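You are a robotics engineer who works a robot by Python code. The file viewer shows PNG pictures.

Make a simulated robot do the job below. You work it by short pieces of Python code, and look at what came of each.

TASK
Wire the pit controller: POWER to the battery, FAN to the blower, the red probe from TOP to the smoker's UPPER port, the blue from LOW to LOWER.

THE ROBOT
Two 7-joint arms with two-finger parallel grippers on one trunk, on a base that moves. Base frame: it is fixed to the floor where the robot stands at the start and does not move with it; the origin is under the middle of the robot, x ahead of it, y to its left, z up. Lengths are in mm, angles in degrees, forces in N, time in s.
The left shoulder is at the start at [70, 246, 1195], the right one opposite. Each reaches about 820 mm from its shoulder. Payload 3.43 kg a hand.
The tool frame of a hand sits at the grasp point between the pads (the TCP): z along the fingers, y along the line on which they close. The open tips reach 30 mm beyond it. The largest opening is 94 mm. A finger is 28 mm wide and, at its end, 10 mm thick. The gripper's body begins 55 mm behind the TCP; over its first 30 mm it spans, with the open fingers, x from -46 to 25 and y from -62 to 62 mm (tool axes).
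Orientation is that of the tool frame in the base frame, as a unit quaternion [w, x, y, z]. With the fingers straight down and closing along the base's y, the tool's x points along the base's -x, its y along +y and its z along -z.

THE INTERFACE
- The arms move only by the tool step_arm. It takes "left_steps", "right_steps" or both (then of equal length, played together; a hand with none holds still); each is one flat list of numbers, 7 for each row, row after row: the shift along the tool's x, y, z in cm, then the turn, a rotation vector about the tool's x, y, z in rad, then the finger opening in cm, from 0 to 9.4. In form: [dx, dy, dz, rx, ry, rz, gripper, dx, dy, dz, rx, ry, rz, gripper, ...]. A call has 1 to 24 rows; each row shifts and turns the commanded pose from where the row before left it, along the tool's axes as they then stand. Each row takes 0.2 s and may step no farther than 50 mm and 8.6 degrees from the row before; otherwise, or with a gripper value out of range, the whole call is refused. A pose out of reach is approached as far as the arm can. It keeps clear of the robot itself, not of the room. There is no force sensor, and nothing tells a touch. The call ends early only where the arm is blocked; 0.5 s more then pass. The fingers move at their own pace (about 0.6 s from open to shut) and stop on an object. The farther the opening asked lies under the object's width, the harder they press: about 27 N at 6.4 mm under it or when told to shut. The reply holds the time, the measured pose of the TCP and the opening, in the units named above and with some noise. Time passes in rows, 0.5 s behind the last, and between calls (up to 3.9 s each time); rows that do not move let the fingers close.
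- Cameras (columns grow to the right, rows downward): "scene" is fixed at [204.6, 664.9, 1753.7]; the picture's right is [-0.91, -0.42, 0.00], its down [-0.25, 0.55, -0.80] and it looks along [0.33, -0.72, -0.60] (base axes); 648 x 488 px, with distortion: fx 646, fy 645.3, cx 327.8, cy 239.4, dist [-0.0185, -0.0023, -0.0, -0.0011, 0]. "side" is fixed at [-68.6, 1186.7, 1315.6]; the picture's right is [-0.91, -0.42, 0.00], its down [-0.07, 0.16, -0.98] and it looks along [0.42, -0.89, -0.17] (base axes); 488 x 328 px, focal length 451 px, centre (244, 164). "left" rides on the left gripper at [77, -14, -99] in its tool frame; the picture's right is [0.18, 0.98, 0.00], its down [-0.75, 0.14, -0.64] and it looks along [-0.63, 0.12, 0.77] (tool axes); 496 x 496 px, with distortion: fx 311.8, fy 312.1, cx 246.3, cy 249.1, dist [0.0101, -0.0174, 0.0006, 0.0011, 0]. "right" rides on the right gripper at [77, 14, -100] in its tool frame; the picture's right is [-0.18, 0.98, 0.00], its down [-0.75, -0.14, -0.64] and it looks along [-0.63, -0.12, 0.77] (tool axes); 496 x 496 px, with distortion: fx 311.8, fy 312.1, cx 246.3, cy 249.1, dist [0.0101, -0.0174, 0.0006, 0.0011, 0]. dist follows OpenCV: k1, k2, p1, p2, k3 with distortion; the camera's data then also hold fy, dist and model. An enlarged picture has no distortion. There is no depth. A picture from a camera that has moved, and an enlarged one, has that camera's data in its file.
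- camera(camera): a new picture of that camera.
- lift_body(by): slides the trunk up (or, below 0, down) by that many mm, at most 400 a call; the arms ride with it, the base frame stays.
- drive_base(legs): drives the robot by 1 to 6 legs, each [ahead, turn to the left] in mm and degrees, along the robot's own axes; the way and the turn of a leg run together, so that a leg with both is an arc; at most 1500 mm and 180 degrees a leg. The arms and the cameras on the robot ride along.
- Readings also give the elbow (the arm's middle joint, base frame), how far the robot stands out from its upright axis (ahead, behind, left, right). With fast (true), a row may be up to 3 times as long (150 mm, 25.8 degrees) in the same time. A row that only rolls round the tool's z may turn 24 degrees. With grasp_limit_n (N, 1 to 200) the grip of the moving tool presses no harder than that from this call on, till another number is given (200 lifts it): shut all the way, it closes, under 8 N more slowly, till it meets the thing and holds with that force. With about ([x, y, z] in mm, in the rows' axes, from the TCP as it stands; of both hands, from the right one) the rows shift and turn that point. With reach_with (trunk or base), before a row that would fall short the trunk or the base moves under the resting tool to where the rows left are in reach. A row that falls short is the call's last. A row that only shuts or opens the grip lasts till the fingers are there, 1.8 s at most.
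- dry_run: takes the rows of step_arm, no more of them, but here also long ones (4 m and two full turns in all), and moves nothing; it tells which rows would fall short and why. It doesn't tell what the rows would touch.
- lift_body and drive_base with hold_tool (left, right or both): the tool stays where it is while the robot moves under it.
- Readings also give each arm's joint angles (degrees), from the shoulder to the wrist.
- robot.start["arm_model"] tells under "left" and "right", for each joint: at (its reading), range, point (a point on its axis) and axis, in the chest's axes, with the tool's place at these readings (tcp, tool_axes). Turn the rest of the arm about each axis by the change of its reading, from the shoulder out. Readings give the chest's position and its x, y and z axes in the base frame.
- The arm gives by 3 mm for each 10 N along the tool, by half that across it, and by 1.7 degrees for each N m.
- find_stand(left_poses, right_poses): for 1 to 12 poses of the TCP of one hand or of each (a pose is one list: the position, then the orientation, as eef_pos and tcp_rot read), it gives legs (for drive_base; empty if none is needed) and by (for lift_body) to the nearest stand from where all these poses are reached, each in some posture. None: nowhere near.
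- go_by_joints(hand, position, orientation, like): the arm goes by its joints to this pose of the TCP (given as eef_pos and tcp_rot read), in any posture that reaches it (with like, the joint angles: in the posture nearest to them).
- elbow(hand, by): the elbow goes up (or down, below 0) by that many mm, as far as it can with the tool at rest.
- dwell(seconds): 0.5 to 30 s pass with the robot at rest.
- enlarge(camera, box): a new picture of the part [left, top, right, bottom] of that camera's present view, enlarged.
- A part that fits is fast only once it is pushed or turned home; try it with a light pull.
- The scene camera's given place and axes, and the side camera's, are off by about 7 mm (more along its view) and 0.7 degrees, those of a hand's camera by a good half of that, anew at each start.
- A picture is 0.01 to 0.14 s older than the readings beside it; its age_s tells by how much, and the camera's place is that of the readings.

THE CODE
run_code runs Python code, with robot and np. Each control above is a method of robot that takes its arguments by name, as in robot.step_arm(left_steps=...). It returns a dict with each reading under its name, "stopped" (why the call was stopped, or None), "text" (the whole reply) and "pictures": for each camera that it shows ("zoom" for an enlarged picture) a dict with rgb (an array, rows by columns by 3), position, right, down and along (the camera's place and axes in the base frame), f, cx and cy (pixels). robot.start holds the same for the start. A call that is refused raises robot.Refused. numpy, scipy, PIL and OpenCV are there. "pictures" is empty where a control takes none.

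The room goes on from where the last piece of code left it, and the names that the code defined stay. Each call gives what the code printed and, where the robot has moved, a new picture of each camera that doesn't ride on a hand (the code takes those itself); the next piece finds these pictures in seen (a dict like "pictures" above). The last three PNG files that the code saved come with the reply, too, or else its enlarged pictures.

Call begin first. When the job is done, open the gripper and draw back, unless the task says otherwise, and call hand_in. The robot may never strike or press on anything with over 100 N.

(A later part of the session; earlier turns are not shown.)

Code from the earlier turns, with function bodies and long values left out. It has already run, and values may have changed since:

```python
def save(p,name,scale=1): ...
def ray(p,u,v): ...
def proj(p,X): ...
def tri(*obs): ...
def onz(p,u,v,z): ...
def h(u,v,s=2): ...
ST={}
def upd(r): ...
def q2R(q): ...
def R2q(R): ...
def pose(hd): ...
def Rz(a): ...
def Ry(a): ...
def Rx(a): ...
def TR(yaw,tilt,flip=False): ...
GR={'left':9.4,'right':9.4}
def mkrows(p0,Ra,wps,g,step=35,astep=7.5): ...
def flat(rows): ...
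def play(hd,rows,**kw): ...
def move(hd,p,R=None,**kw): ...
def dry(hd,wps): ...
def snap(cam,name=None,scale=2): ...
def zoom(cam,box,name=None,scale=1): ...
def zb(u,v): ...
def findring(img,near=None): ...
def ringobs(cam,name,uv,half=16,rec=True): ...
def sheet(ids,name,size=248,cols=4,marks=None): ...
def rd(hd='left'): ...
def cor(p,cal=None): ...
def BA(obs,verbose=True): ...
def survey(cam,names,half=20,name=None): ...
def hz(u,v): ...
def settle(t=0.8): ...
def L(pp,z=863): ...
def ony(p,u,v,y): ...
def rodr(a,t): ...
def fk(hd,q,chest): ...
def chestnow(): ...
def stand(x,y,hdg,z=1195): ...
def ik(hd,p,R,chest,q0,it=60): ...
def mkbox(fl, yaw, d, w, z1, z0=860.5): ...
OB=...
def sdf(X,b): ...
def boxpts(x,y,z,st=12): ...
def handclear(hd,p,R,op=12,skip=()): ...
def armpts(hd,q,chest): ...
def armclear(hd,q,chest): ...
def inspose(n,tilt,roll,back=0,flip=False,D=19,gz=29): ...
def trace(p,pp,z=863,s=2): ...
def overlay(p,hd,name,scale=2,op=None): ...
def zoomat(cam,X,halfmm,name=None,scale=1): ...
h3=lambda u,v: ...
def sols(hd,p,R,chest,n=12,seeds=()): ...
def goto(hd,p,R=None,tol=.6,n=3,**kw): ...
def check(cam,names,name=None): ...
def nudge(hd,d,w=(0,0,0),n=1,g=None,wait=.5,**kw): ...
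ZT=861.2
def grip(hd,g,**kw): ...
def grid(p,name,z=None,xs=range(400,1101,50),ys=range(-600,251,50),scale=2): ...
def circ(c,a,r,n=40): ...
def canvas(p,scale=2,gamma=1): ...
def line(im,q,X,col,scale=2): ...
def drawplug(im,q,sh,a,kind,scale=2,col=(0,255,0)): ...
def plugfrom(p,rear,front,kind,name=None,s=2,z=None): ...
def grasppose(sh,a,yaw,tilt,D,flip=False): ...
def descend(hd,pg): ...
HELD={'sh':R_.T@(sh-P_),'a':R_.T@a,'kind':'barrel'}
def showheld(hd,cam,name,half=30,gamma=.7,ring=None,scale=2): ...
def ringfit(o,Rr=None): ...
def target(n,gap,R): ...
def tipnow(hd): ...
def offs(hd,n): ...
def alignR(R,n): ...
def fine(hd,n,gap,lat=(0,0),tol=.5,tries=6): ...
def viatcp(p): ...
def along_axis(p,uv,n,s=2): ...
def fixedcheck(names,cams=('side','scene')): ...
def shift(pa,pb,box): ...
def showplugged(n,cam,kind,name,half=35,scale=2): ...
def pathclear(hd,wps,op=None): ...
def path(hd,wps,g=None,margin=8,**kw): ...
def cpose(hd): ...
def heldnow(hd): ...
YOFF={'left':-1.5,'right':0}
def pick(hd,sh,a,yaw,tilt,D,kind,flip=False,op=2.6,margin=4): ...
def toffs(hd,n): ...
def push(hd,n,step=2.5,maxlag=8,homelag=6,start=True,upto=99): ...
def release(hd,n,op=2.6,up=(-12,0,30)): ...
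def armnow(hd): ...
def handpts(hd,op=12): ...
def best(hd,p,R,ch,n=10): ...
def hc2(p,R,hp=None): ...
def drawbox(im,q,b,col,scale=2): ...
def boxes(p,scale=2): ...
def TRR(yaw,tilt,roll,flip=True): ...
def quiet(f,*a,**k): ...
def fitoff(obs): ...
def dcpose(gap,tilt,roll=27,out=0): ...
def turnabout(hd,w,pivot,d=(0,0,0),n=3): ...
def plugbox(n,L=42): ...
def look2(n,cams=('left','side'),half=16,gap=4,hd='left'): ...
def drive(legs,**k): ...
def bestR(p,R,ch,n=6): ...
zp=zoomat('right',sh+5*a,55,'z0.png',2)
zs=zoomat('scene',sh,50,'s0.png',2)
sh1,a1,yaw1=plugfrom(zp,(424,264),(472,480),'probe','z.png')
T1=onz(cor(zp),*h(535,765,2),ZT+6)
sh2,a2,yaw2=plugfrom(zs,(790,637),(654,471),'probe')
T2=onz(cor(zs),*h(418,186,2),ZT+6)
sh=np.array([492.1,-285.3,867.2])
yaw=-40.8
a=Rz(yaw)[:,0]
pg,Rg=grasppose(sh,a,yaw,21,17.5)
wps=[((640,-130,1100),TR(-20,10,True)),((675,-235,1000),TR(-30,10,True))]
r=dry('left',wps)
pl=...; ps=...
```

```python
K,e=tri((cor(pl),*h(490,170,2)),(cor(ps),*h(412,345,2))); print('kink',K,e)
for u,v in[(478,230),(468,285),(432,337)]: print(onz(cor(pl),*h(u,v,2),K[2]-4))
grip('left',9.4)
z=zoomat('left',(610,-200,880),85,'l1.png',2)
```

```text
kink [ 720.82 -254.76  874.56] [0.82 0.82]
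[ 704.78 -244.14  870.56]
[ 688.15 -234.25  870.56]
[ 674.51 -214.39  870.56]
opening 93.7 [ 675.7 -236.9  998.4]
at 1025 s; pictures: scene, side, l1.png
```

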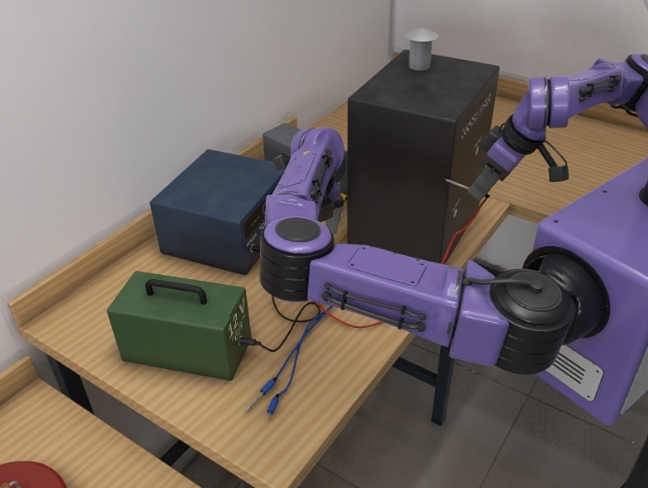

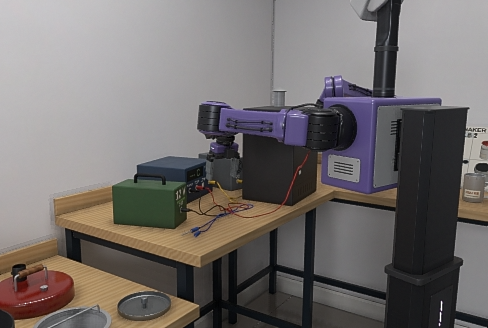

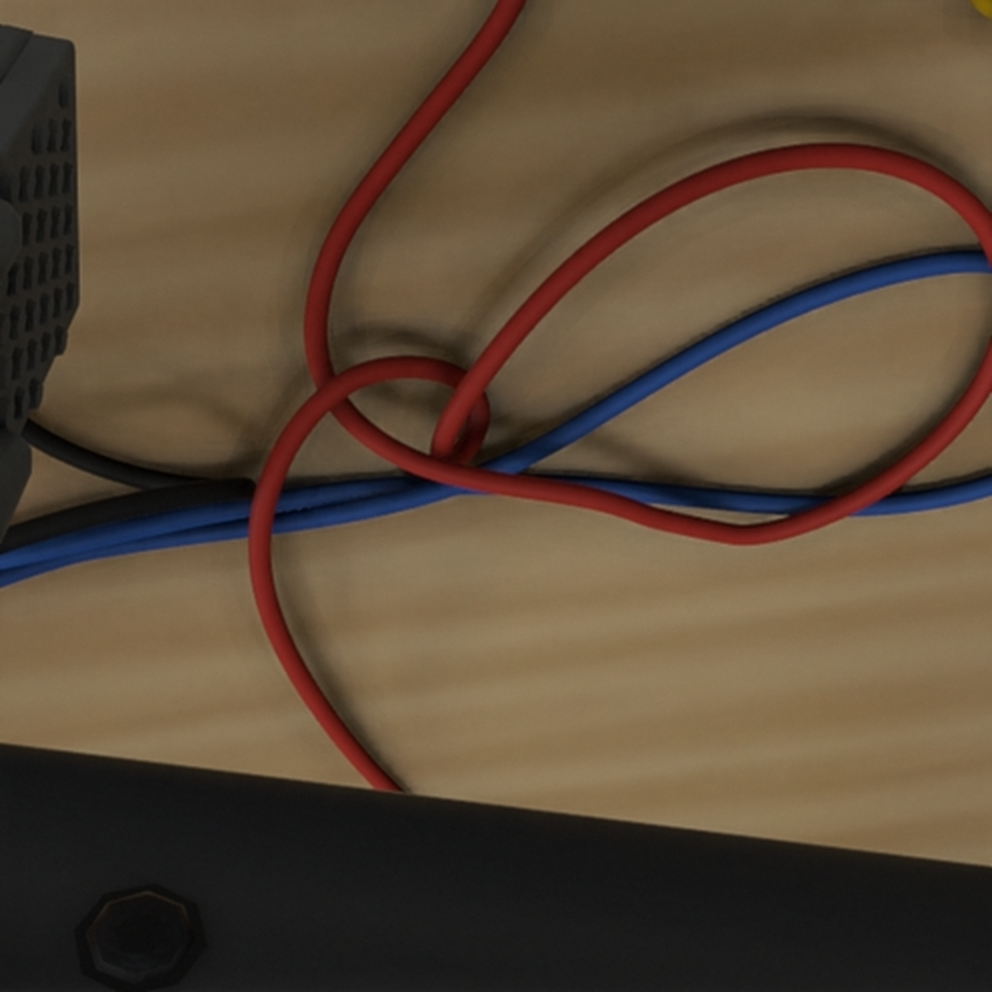

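```python
Rg=TR(-33,8,True); tip=np.array([706,-245,ZT+4]); pg=tip-30*Rg[:,2]-Rg[:,1]*-1.0
print(pathclear('left',[(pg,Rg)],op=24))
goto('left',pg+[0,0,22],Rg,g=2.2,n=1,step=14)
z=zoomat('left',(706,-245,870),35,'l0.png',1)
nudge('left',pg-pose('left')[0],n=4); grip('left',0,grasp_limit_n=200)
z=zoomat('left',(706,-245,870),35,'l1.png',1)
z=zoomat('side',(740,-260,890),70,'d2.png',2)
```

```text
{'finger': (2.8, 'table'), 'body': (47.8, 'plugPOWER'), 'neck': (87.1, 'ctl'), 'cam': (27.8, 'ctl'), 'wrist': (93.7, 'smoker')}
left at [ 702.  -243.3  917.2] err [0.05 0.26 0.29] rot [-0.36  0.1   0.14] open 22.3 q [  88.   31.   79.   72.  -68.  -84. -120.]
opening 3.5 [ 701.6 -244.2  895.3]
at 1032 s; pictures: scene, side, l0.png, l1.png, d2.png
```

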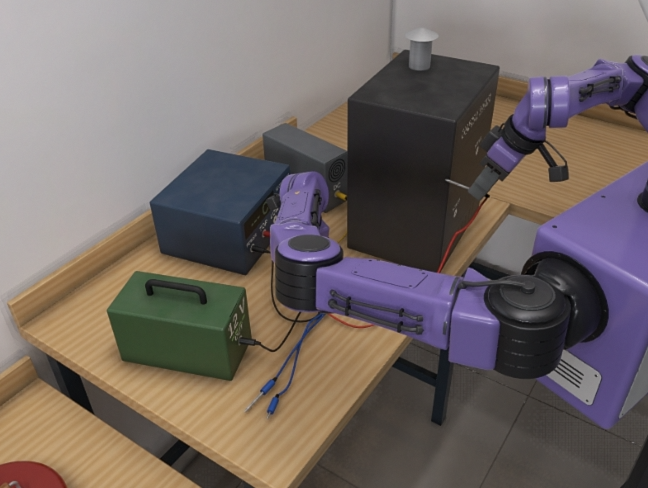

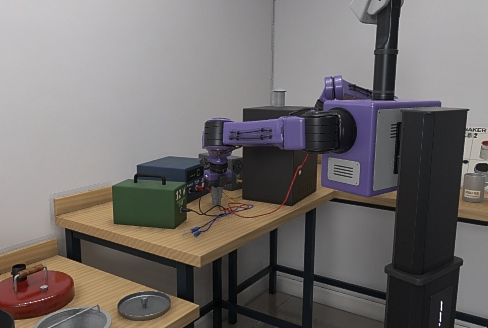

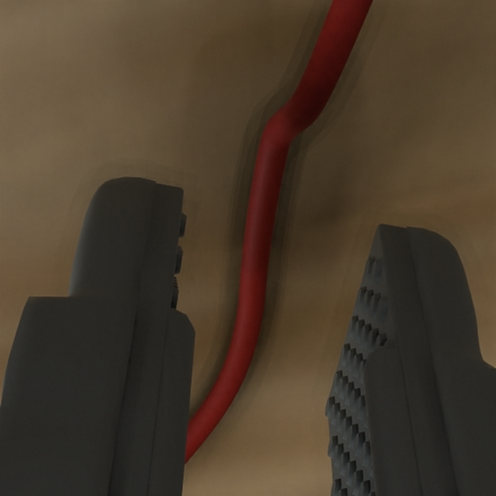

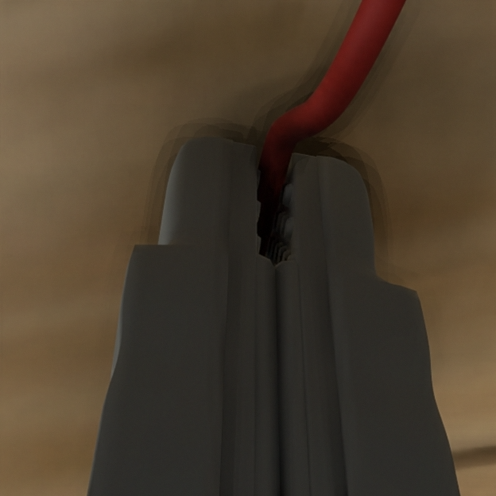

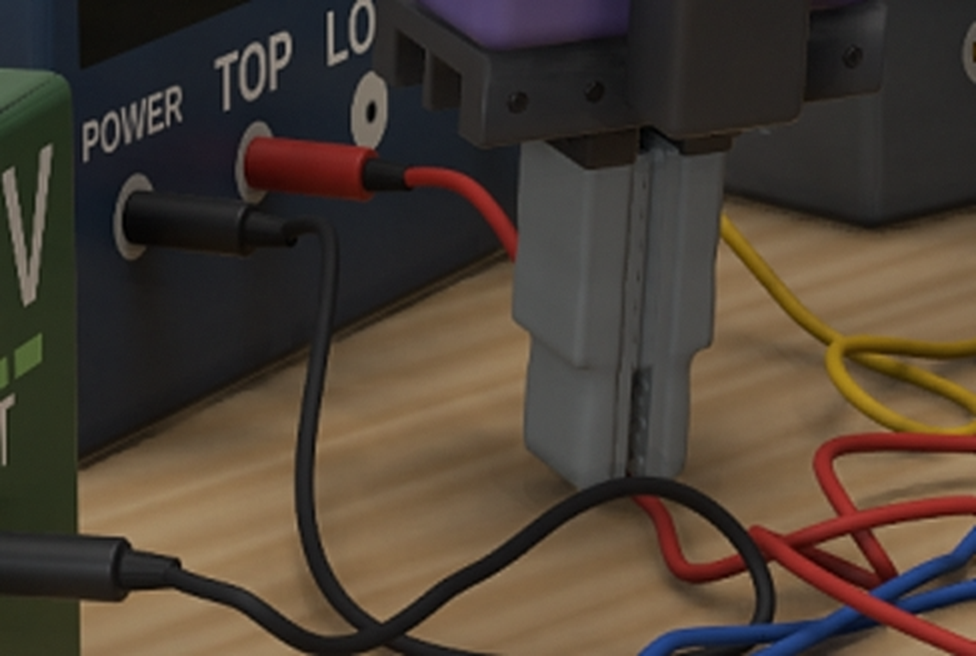

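```python
nudge('left',[8,-14,16],n=3)
wps=[((345,-325,1220),TR(0,35)),((335,-325,1300),TR(0,45)),((330,-325,1400),TR(0,60)),((325,-325,1500),TR(0,75)),((320,-325,1620),TR(0,90))]
print(pathclear('right',wps)); r=dry('right',wps)
path('right',wps[:2],step=12); settle(.6); print(ST['right_joint angles'],ST['left_opening'])
z=zoomat('side',(600,-260,960),150,'d2.png',2)
z=zoomat('right',(620,-240,900),150,'r2.png',2)
```

```text
{'finger': (51.6, 'smoker'), 'body': (61.7, 'smoker'), 'neck': (99.4, 'smoker'), 'cam': (171.8, 'smoker'), 'wrist': (133.7, 'smoker')}
every row is in reach
right at [ 336.1 -323.2 1299.4] err [ 1.1  1.8 -0.6] rot err [-0.06  0.23 -0.15] open 11.0
[113.5, 41.9, 123.9, 132.1, -44.6, -119.0, 108.0] 3.4
at 1038 s; pictures: scene, side, d2.png, r2.png
```

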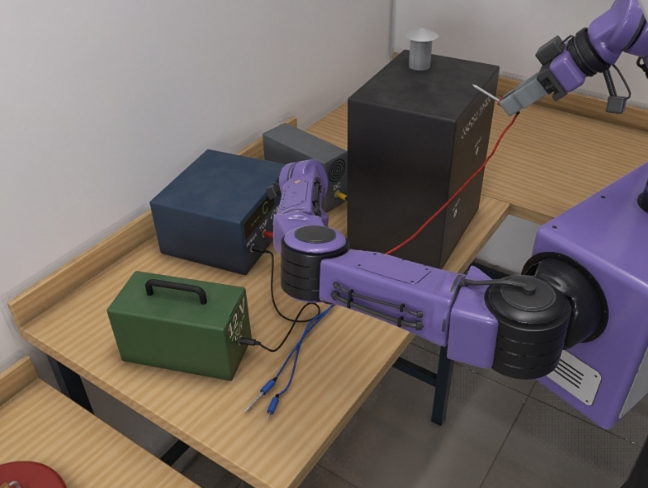

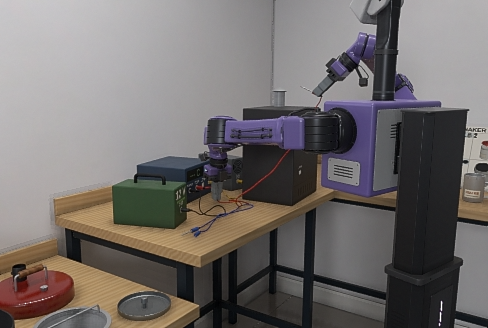

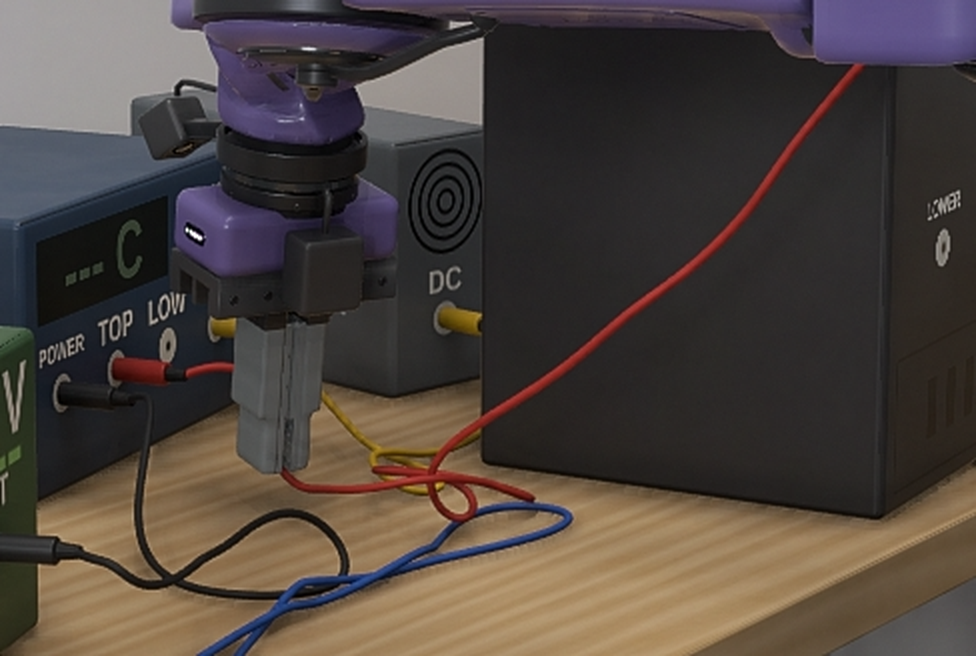

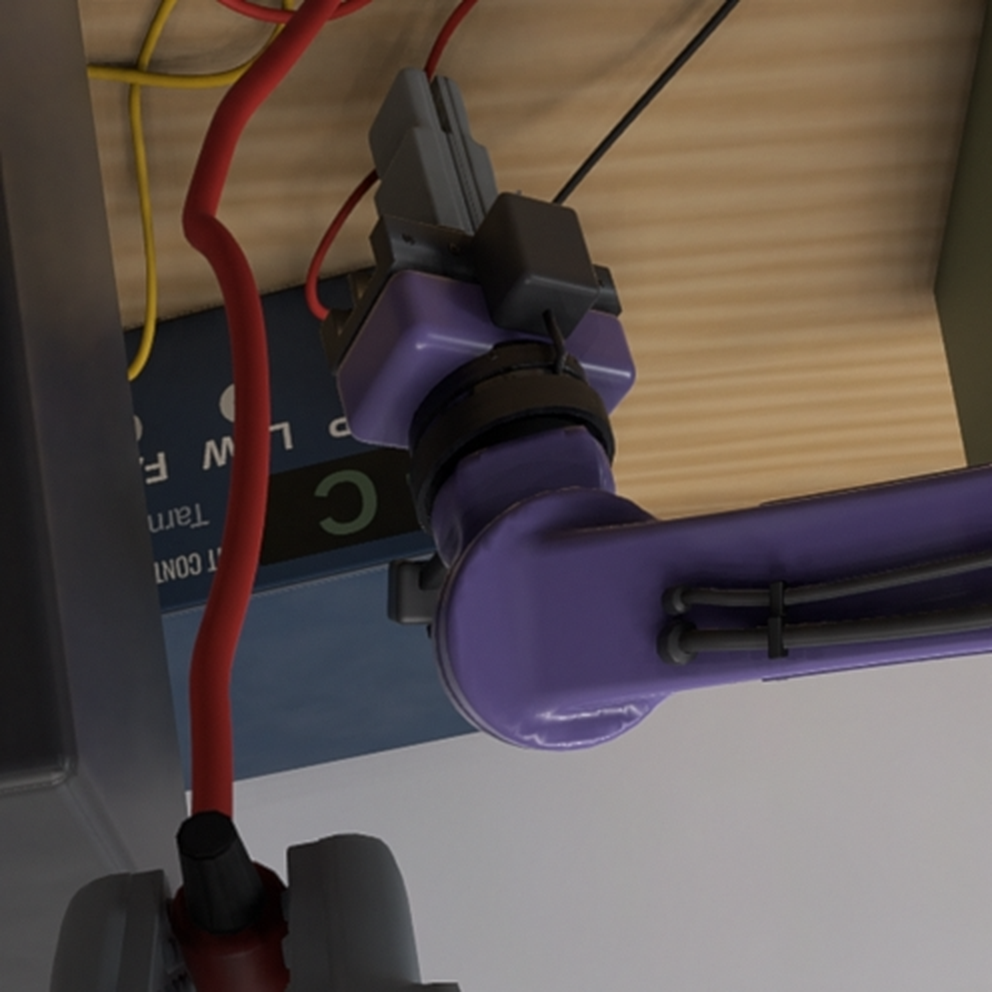

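```python
move('right',(333,-320,1350),TR(0,50),step=8); settle(.5); print(ST['left_opening'],ST['right_opening'])
z=zoomat('side',(620,-260,950),110,'d1.png',2)
move('right',(330,-315,1395),TR(0,55),step=8); settle(.5); print(ST['left_opening'],ST['right_opening'])
z=zoomat('side',(620,-260,950),110,'d2.png',2)
```

```text
right at [ 333.1 -320.5 1351.7] err [ 0.1 -0.5  1.7] rot err [ 0.2  -0.05 -0.16] open 11.0
3.4 11.0
right at [ 328.7 -315.2 1394.4] err [-1.3 -0.2 -0.6] rot err [-0.    0.08  0.26] open 11.0
3.4 11.0
at 1043 s; pictures: scene, side, d1.png, d2.png
```

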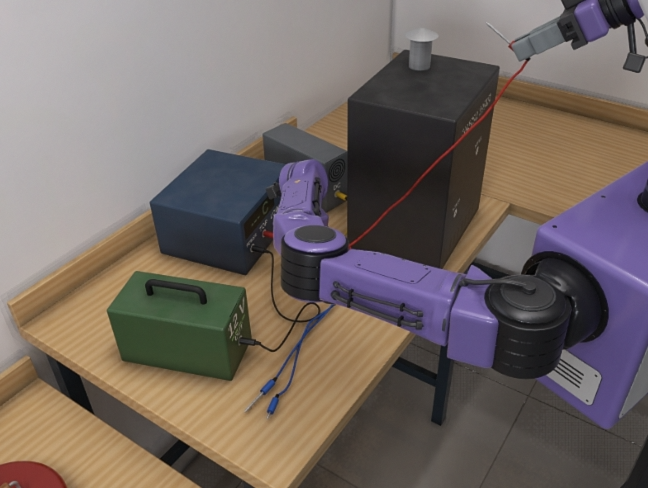

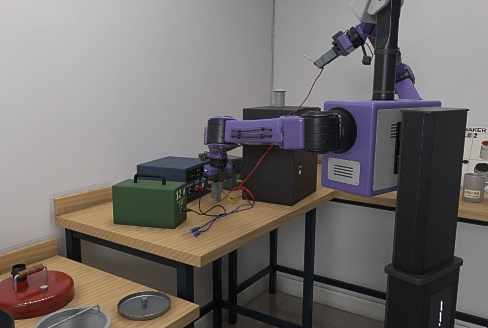

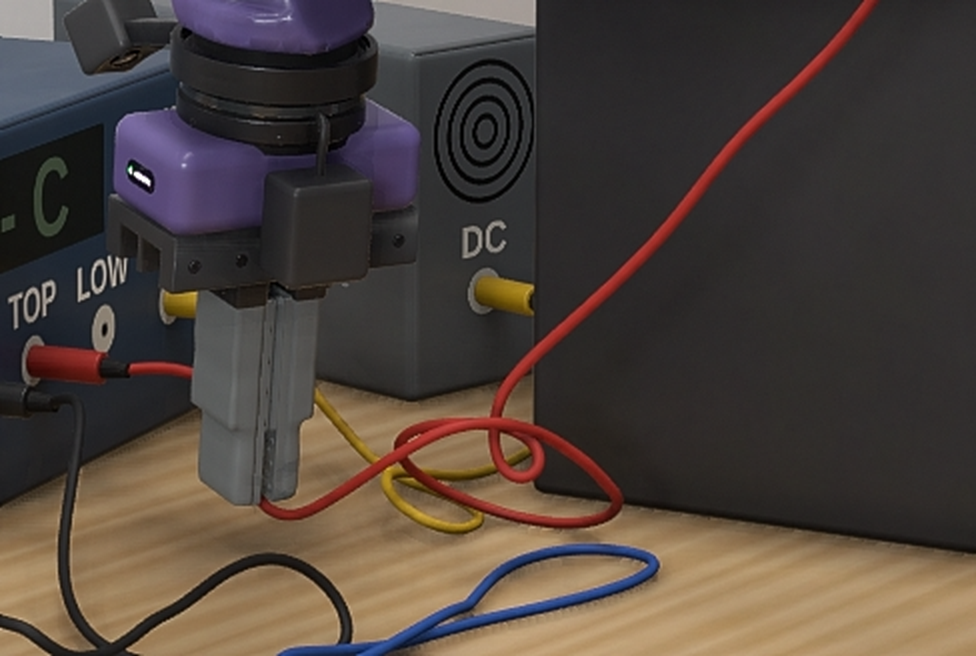

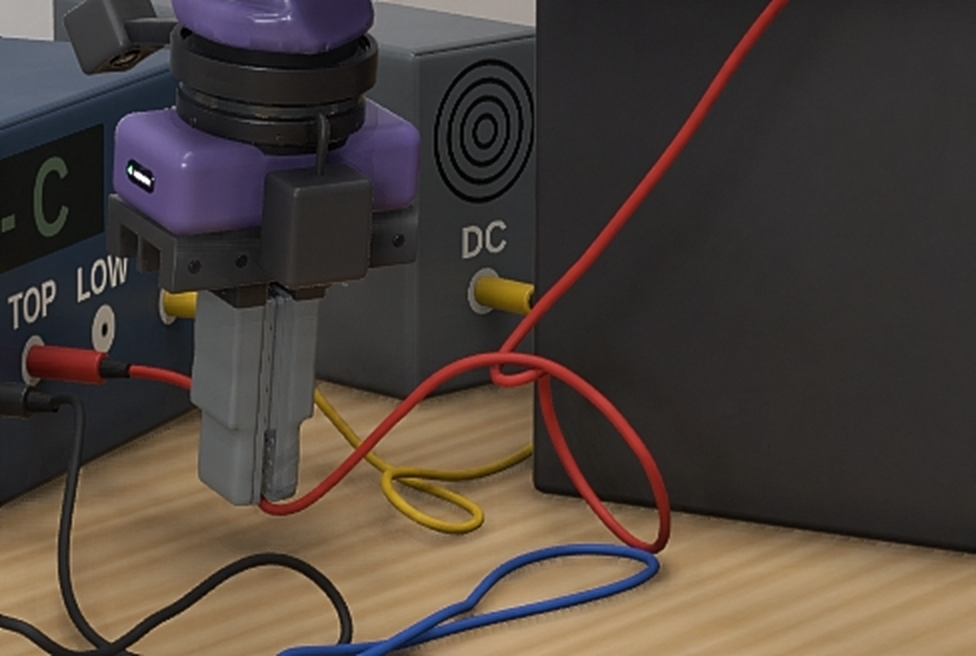

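```python
move('right',(327,-313,1430),TR(0,60),step=7); settle(.5); print(ST['left_opening'],ST['right_opening'])
z=zoomat('side',(620,-260,950),110,'d1.png',2)
move('right',(325,-311,1465),TR(0,65),step=7); settle(.5); print(ST['left_opening'],ST['right_opening'])
z=zoomat('side',(620,-260,950),110,'d2.png',2)
```

```text
right at [ 327.3 -312.8 1430.2] err [0.3 0.2 0.2] rot err [-0.06 -0.41  0.1 ] open 11.0
3.4 11.0
right at [ 325.1 -310.3 1463. ] err [ 0.1  0.7 -2. ] rot err [-0.1   0.32 -0.06] open 11.0
3.4 11.0
at 1048 s; pictures: scene, side, d1.png, d2.png
```

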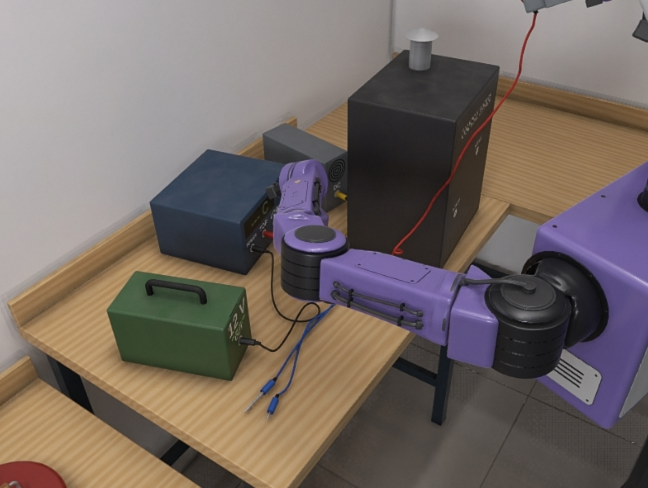

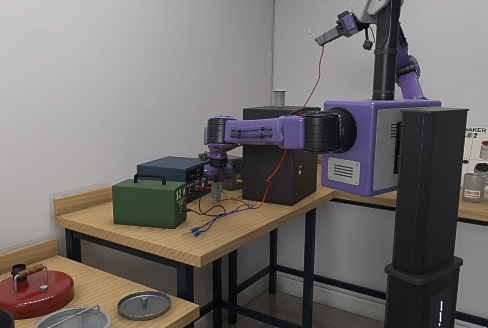

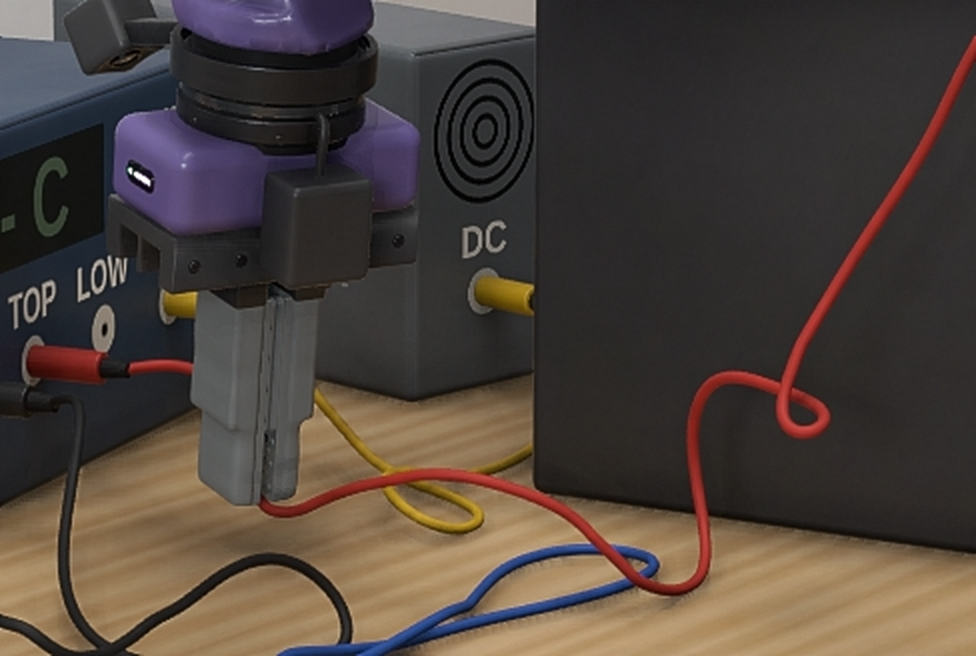

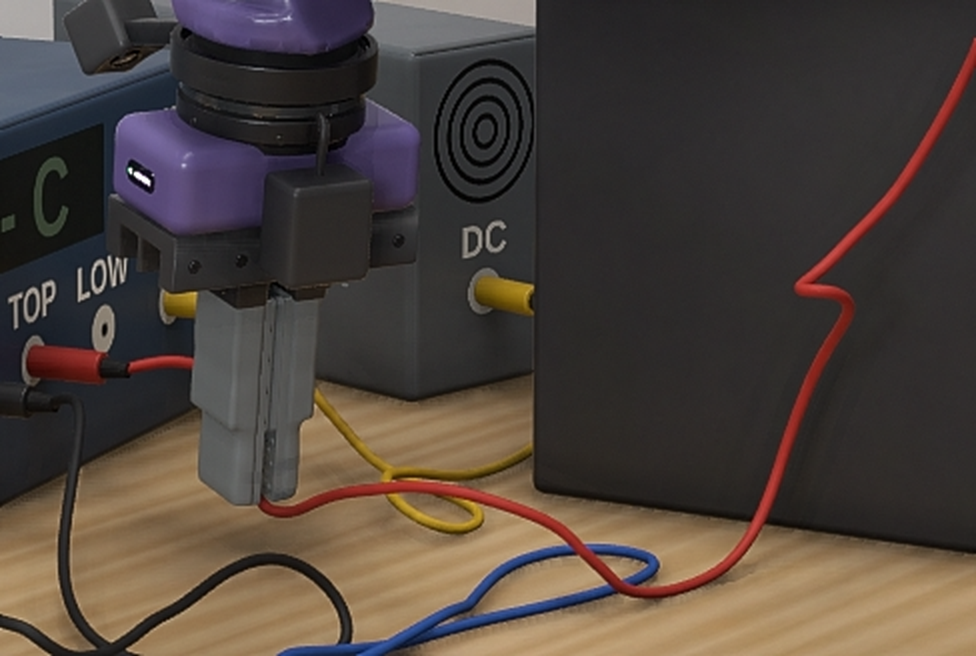

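```python
move('right',(322,-330,1580),TR(0,80),step=10); settle(.5)
nudge('left',[-2,-26,-6],n=4)
wps=[((300,-440,1520),TR(-3,72)),((290,-480,1400),TR(-3,55)),((290,-510,1260),TR(-3,35))]
print(pathclear('right',wps)); r=dry('right',wps)
path('right',wps,step=12); settle(1); print(ST['right_joint angles'],ST['left_opening'])
z=zoomat('side',(520,-350,900),230,'d2.png',2)
snap('left','l.png');
```

```text
right at [ 320.8 -330.  1582.9] err [-1.2  0.   2.9] rot err [-0.01 -0.02 -0.16] open 11.0
{'finger': (117.3, 'smoker'), 'body': (179.6, 'smoker'), 'neck': (231.4, 'smoker'), 'cam': (272.6, 'smoker'), 'wrist': (268.3, 'smoker')}
every row is in reach
right at [ 289.2 -511.7 1257.6] err [-0.8 -1.7 -2.4] rot err [-0.23 -0.05 -0.08] open 11.0
[115.7, 82.4, 111.5, 132.8, -36.6, -110.6, 68.1] 3.4
at 1063 s; pictures: scene, side, d2.png, l.png
```

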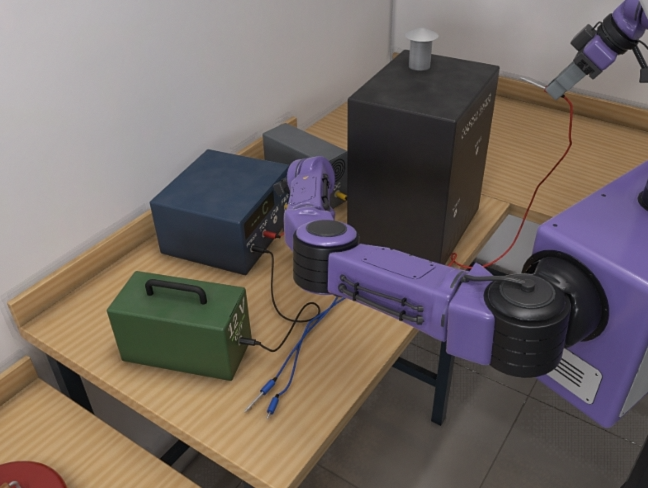

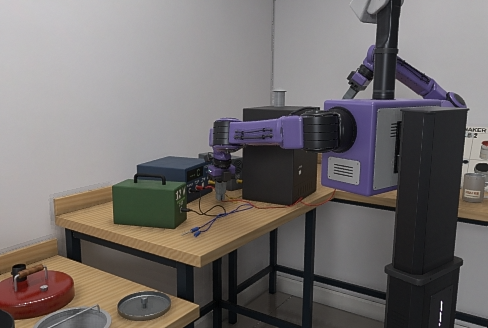

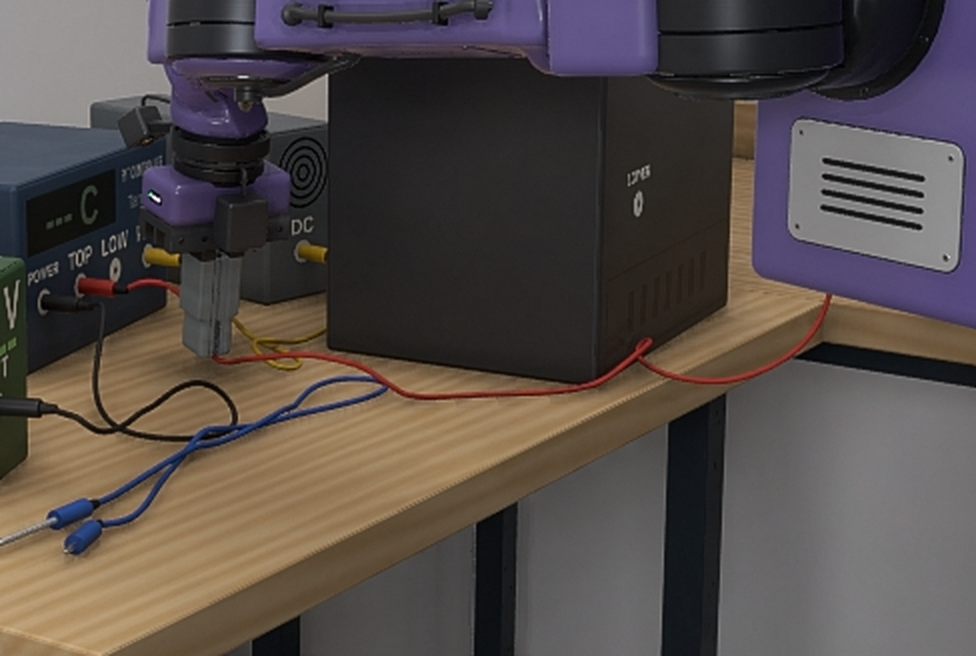

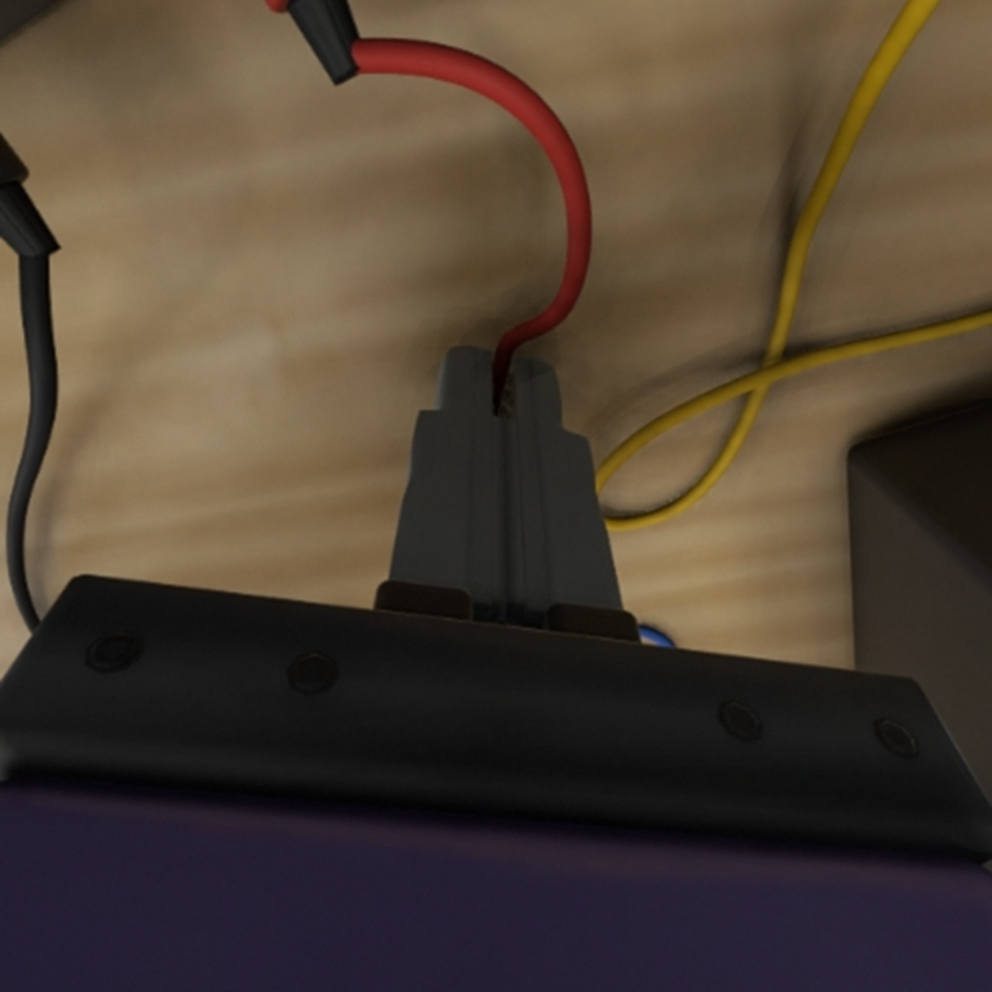

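```python
r=robot.camera(camera='scene')
print(r['text'][:1500])
```

```text
taken
at 1063 s; pictures: none, as the robot has not moved
```

```python
p=snap('scene','scene.png',2); p2=snap('side','side.png',2); p3=snap('left','left.png',2)
print(pose('left'),pose('right'),ST['left_opening'],ST['right_opening'],ST['robot x, y, heading'])
print(HELD,GR)
print(OB)
```

```text
(array([ 708.7, -283.7,  903.7]), array([[ 0.83, -0.54,  0.11],
       [-0.54, -0.84, -0.08],
       [ 0.14,  0.01, -0.99]])) (array([ 289.4, -511.7, 1257.6]), array([[-0.82,  0.05,  0.58],
       [ 0.04,  1.  , -0.03],
       [-0.58, -0.  , -0.82]])) 3.4 11.0 [64.9, -115.5, -26.9]
{'sh': array([-16.9 ,  -4.1 ,  35.19]), 'a': array([-0.93,  0.  ,  0.36]), 'kind': 'probe'} {'left': 0, 'right': 0}
{'smoker': (array([ 541.54, -508.63, 1041.25]), array([[ 1.  ,  0.05,  0.  ],
       [-0.05,  1.  , -0.  ],
       [-0.  ,  0.  ,  1.  ]]), array([107.5 , 143.5 , 180.75])), 'chim': (array([ 585.  , -585.  , 1080.25]), array([[1., 0., 0.],
       [0., 1., 0.],
       [0., 0., 1.]]), array([ 30.  ,  30.  , 219.75])), 'ctl': (array([ 921.46, -309.96,  931.25]), array([[ 1.  , -0.06,  0.  ],
       [ 0.06,  1.  ,  0.  ],
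       [ 0.  ,  0.  ,  1.  ]]), array([105.  , 120.5 ,  70.75])), 'blower': (array([ 840.77, -543.29,  931.25]), array([[ 0.94,  0.33,  0.  ],
       [-0.33,  0.94, -0.  ],
       [-0.  ,  0.  ,  1.  ]]), array([106.  ,  40.  ,  70.75])), 'batt': (array([806.09,  23.95, 926.25]), array([[ 0.98, -0.18,  0.  ],
       [ 0.18,  0.98,  0.  ],
       [ 0.  ,  0.  ,  1.  ]]), array([107.5 ,  51.5 ,  65.75])), 'handle': (array([805.82,  26.1 , 942.75]), array([[ 0.98, -0.18,  0.  ],
       [ 0.18,  0.98,  0.  ],
       [ 0.  ,  0.  ,  1.  ]]), array([60.  , 10.  , 82.25])), 'table': (array([ 752.1 , -296.4 ,  840.25]), array([[ 0.99,  0.16,  0.  ],
       [-0.16,  0.99, -0.  ],
       [-0.  ,  0.  ,  1.  ]]), array([320.  , 460.  ,  20.25])), 'wall': (array([1097.06, -448.59, 1250.  ]), array([[ 0.99,  0.16,  0.  ],
       [-0.16,  0.99, -0.  ],
       [-0.  ,  0.  ,  1.  ]]), array([  50.,  750., 1250.])), 'bench2': (array([-153.09, -924.52,  840.25]), array([[ 0.99,  0.16,  0.  ],
       [-0.16,  0.99, -0.  ],
       [-0.  ,  0.  ,  1.  ]]), array([500.  , 300.  ,  20.25])), 'plugPOWER': (array([ 791.56, -236.9 ,  911.84]), array([[ 1.  , -0.06,  0.  ],
       [ 0.06,  1.  ,  0.  ],
       [ 0.  ,  0.  ,  1.  ]]), array([21.,  7.,  7.])), 'plugOUT': (array([678.06,   0.21, 910.95]), array([[ 0.98, -0.18,  0.  ],
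       [ 0.18,  0.98,  0.  ],
       [ 0.  ,  0.  ,  1.  ]]), array([21.,  7.,  7.])), 'plugFAN': (array([ 799.73, -400.41,  911.3 ]), array([[ 1.  , -0.06,  0.  ],
       [ 0.06,  1.  ,  0.  ],
       [ 0.  ,  0.  ,  1.  ]]), array([21.,  7.,  7.])), 'plugDC': (array([ 721.3 , -501.09,  901.4 ]), array([[ 0.94,  0.33,  0.  ],
       [-0.33,  0.94, -0.  ],
       [-0.  ,  0.  ,  1.  ]]), array([21.,  7.,  7.])), 'plugTOP': (array([ 793.73, -289.71,  911.8 ]), array([[ 1.  , -0.06,  0.  ],
       [ 0.06,  1.  ,  0.  ],
       [ 0.  ,  0.  ,  1.  ]]), array([21.,  7.,  7.]))}
at 1063 s; pictures: scene.png, side.png, left.png
```

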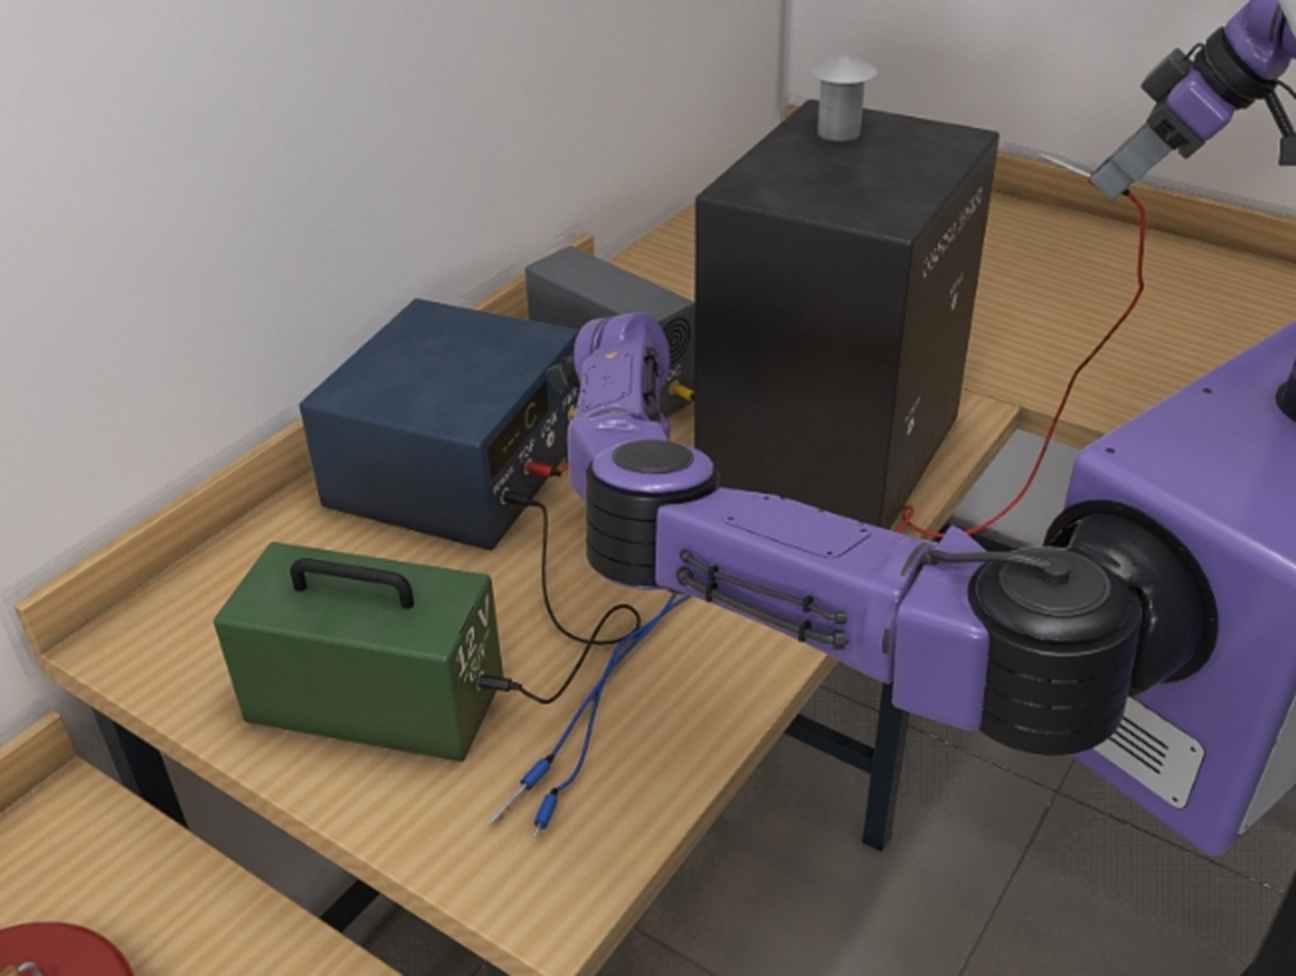

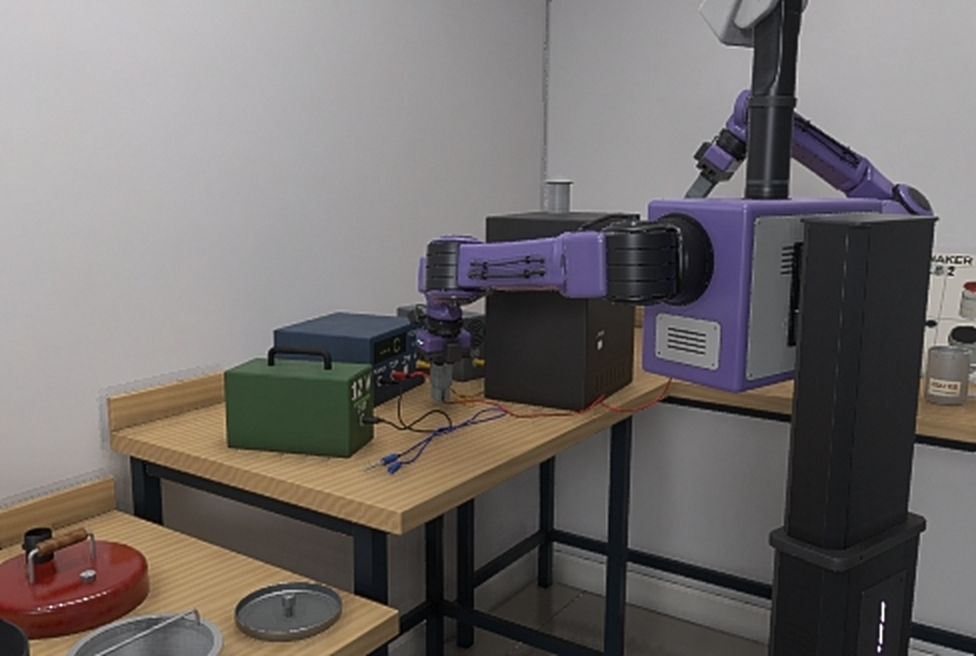

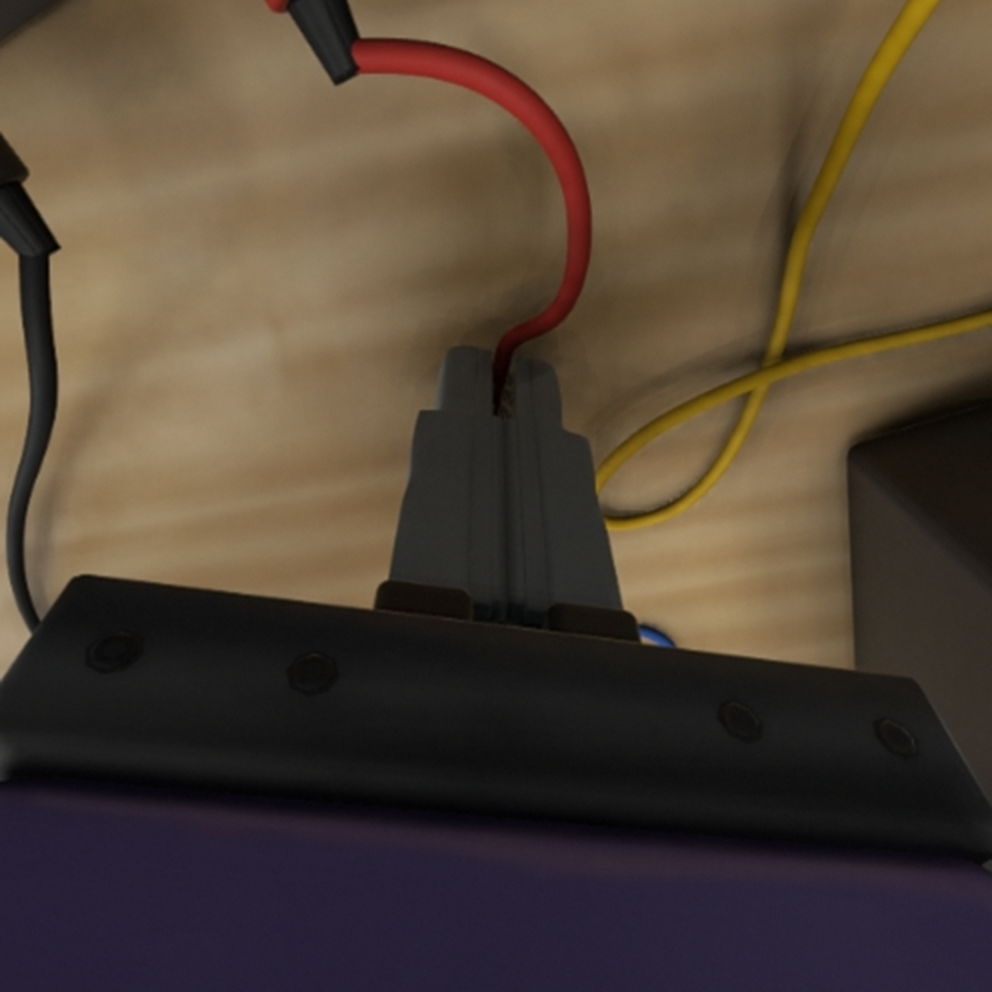

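```python
nudge('left',[0,0,-7],n=2)
grip('left',2.0)
P_,R_=pose('left')
move('left',P_+[0,0,50],R_,step=15,margin=3)
settle(.5)
p=snap('left','left.png',2)
print(ST['left_joint angles'],ST['left_elbow'] if 'left_elbow' in ST else [k for k in ST])
```

```text
opening 20.3 [ 707.9 -285.8  897.6]
left at [ 706.  -284.   947.3] err [-1.9  1.8 -0.3] rot err [0. 0. 0.] open 20.3
[89.8, 23.0, 80.2, 62.7, -63.9, -88.4, -119.8] [524.7, 22.0, 1187.8]
at 1067 s; pictures: scene, side, left.png
```

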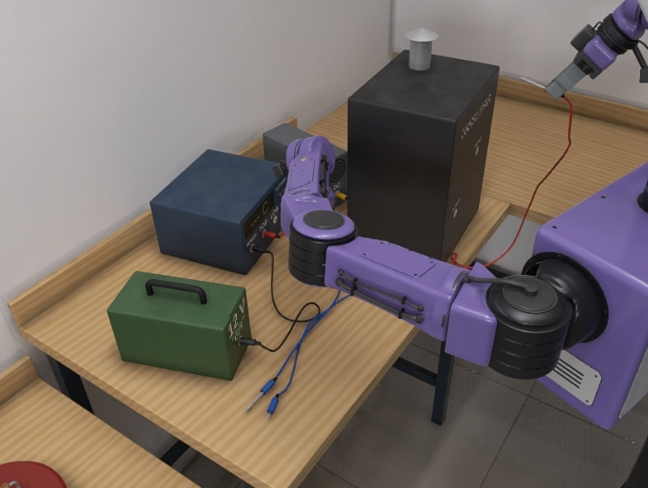

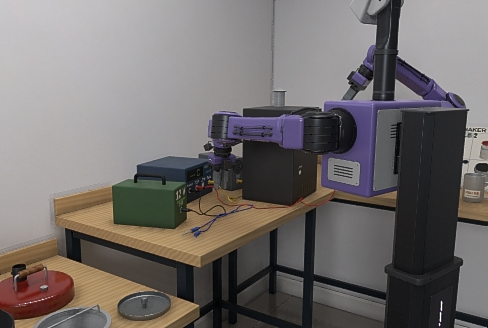

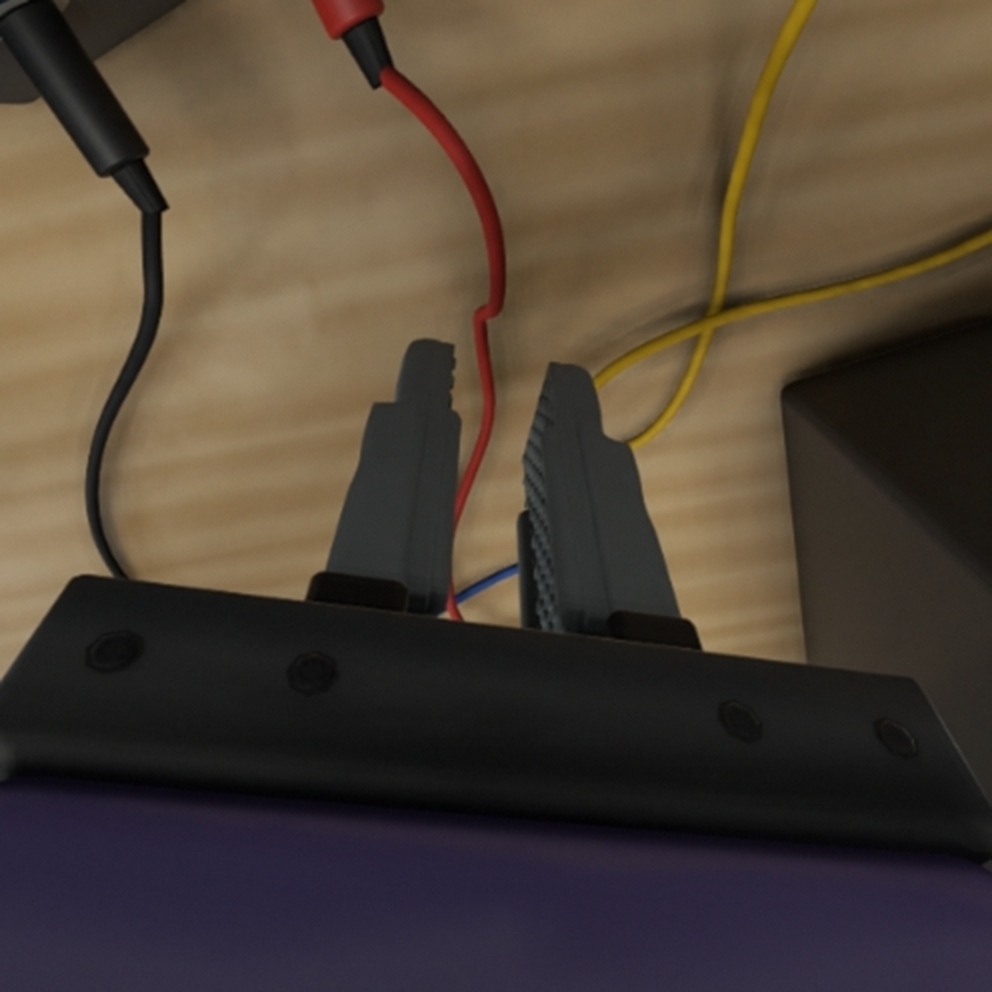

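```python
P_,R_=pose('left')
path('left',[(P_+[-20,40,70],R_),([580,-130,1060],TR(-33,8,True))],step=30)
print(ST['left_joint angles'],ST['left_elbow'])
drive([[-105,0]],hold_tool='right')
print(pose('right'),ST['right_joint angles'],ST['right_opening'])
```

```text
left at [ 584.4 -130.3 1058.9] err [ 4.4 -0.3 -1.1] rot err [-0.17  0.27 -0.11] open 20.3
[110.5, 60.9, 77.0, 117.4, -53.2, -101.9, -99.1] [485.1, 212.6, 1243.0]
drive None [-32.9, -70.3, -26.8] [ 489.8  -83.4 1058.7]
(array([ 290.6, -511.8, 1258.1]), array([[-0.82,  0.05,  0.57],
       [ 0.04,  1.  , -0.03],
       [-0.57, -0.  , -0.82]])) [111.8, 69.2, 105.3, 114.8, -49.0, -105.0, 58.5] 11.0
at 1072 s; pictures: scene, side
```

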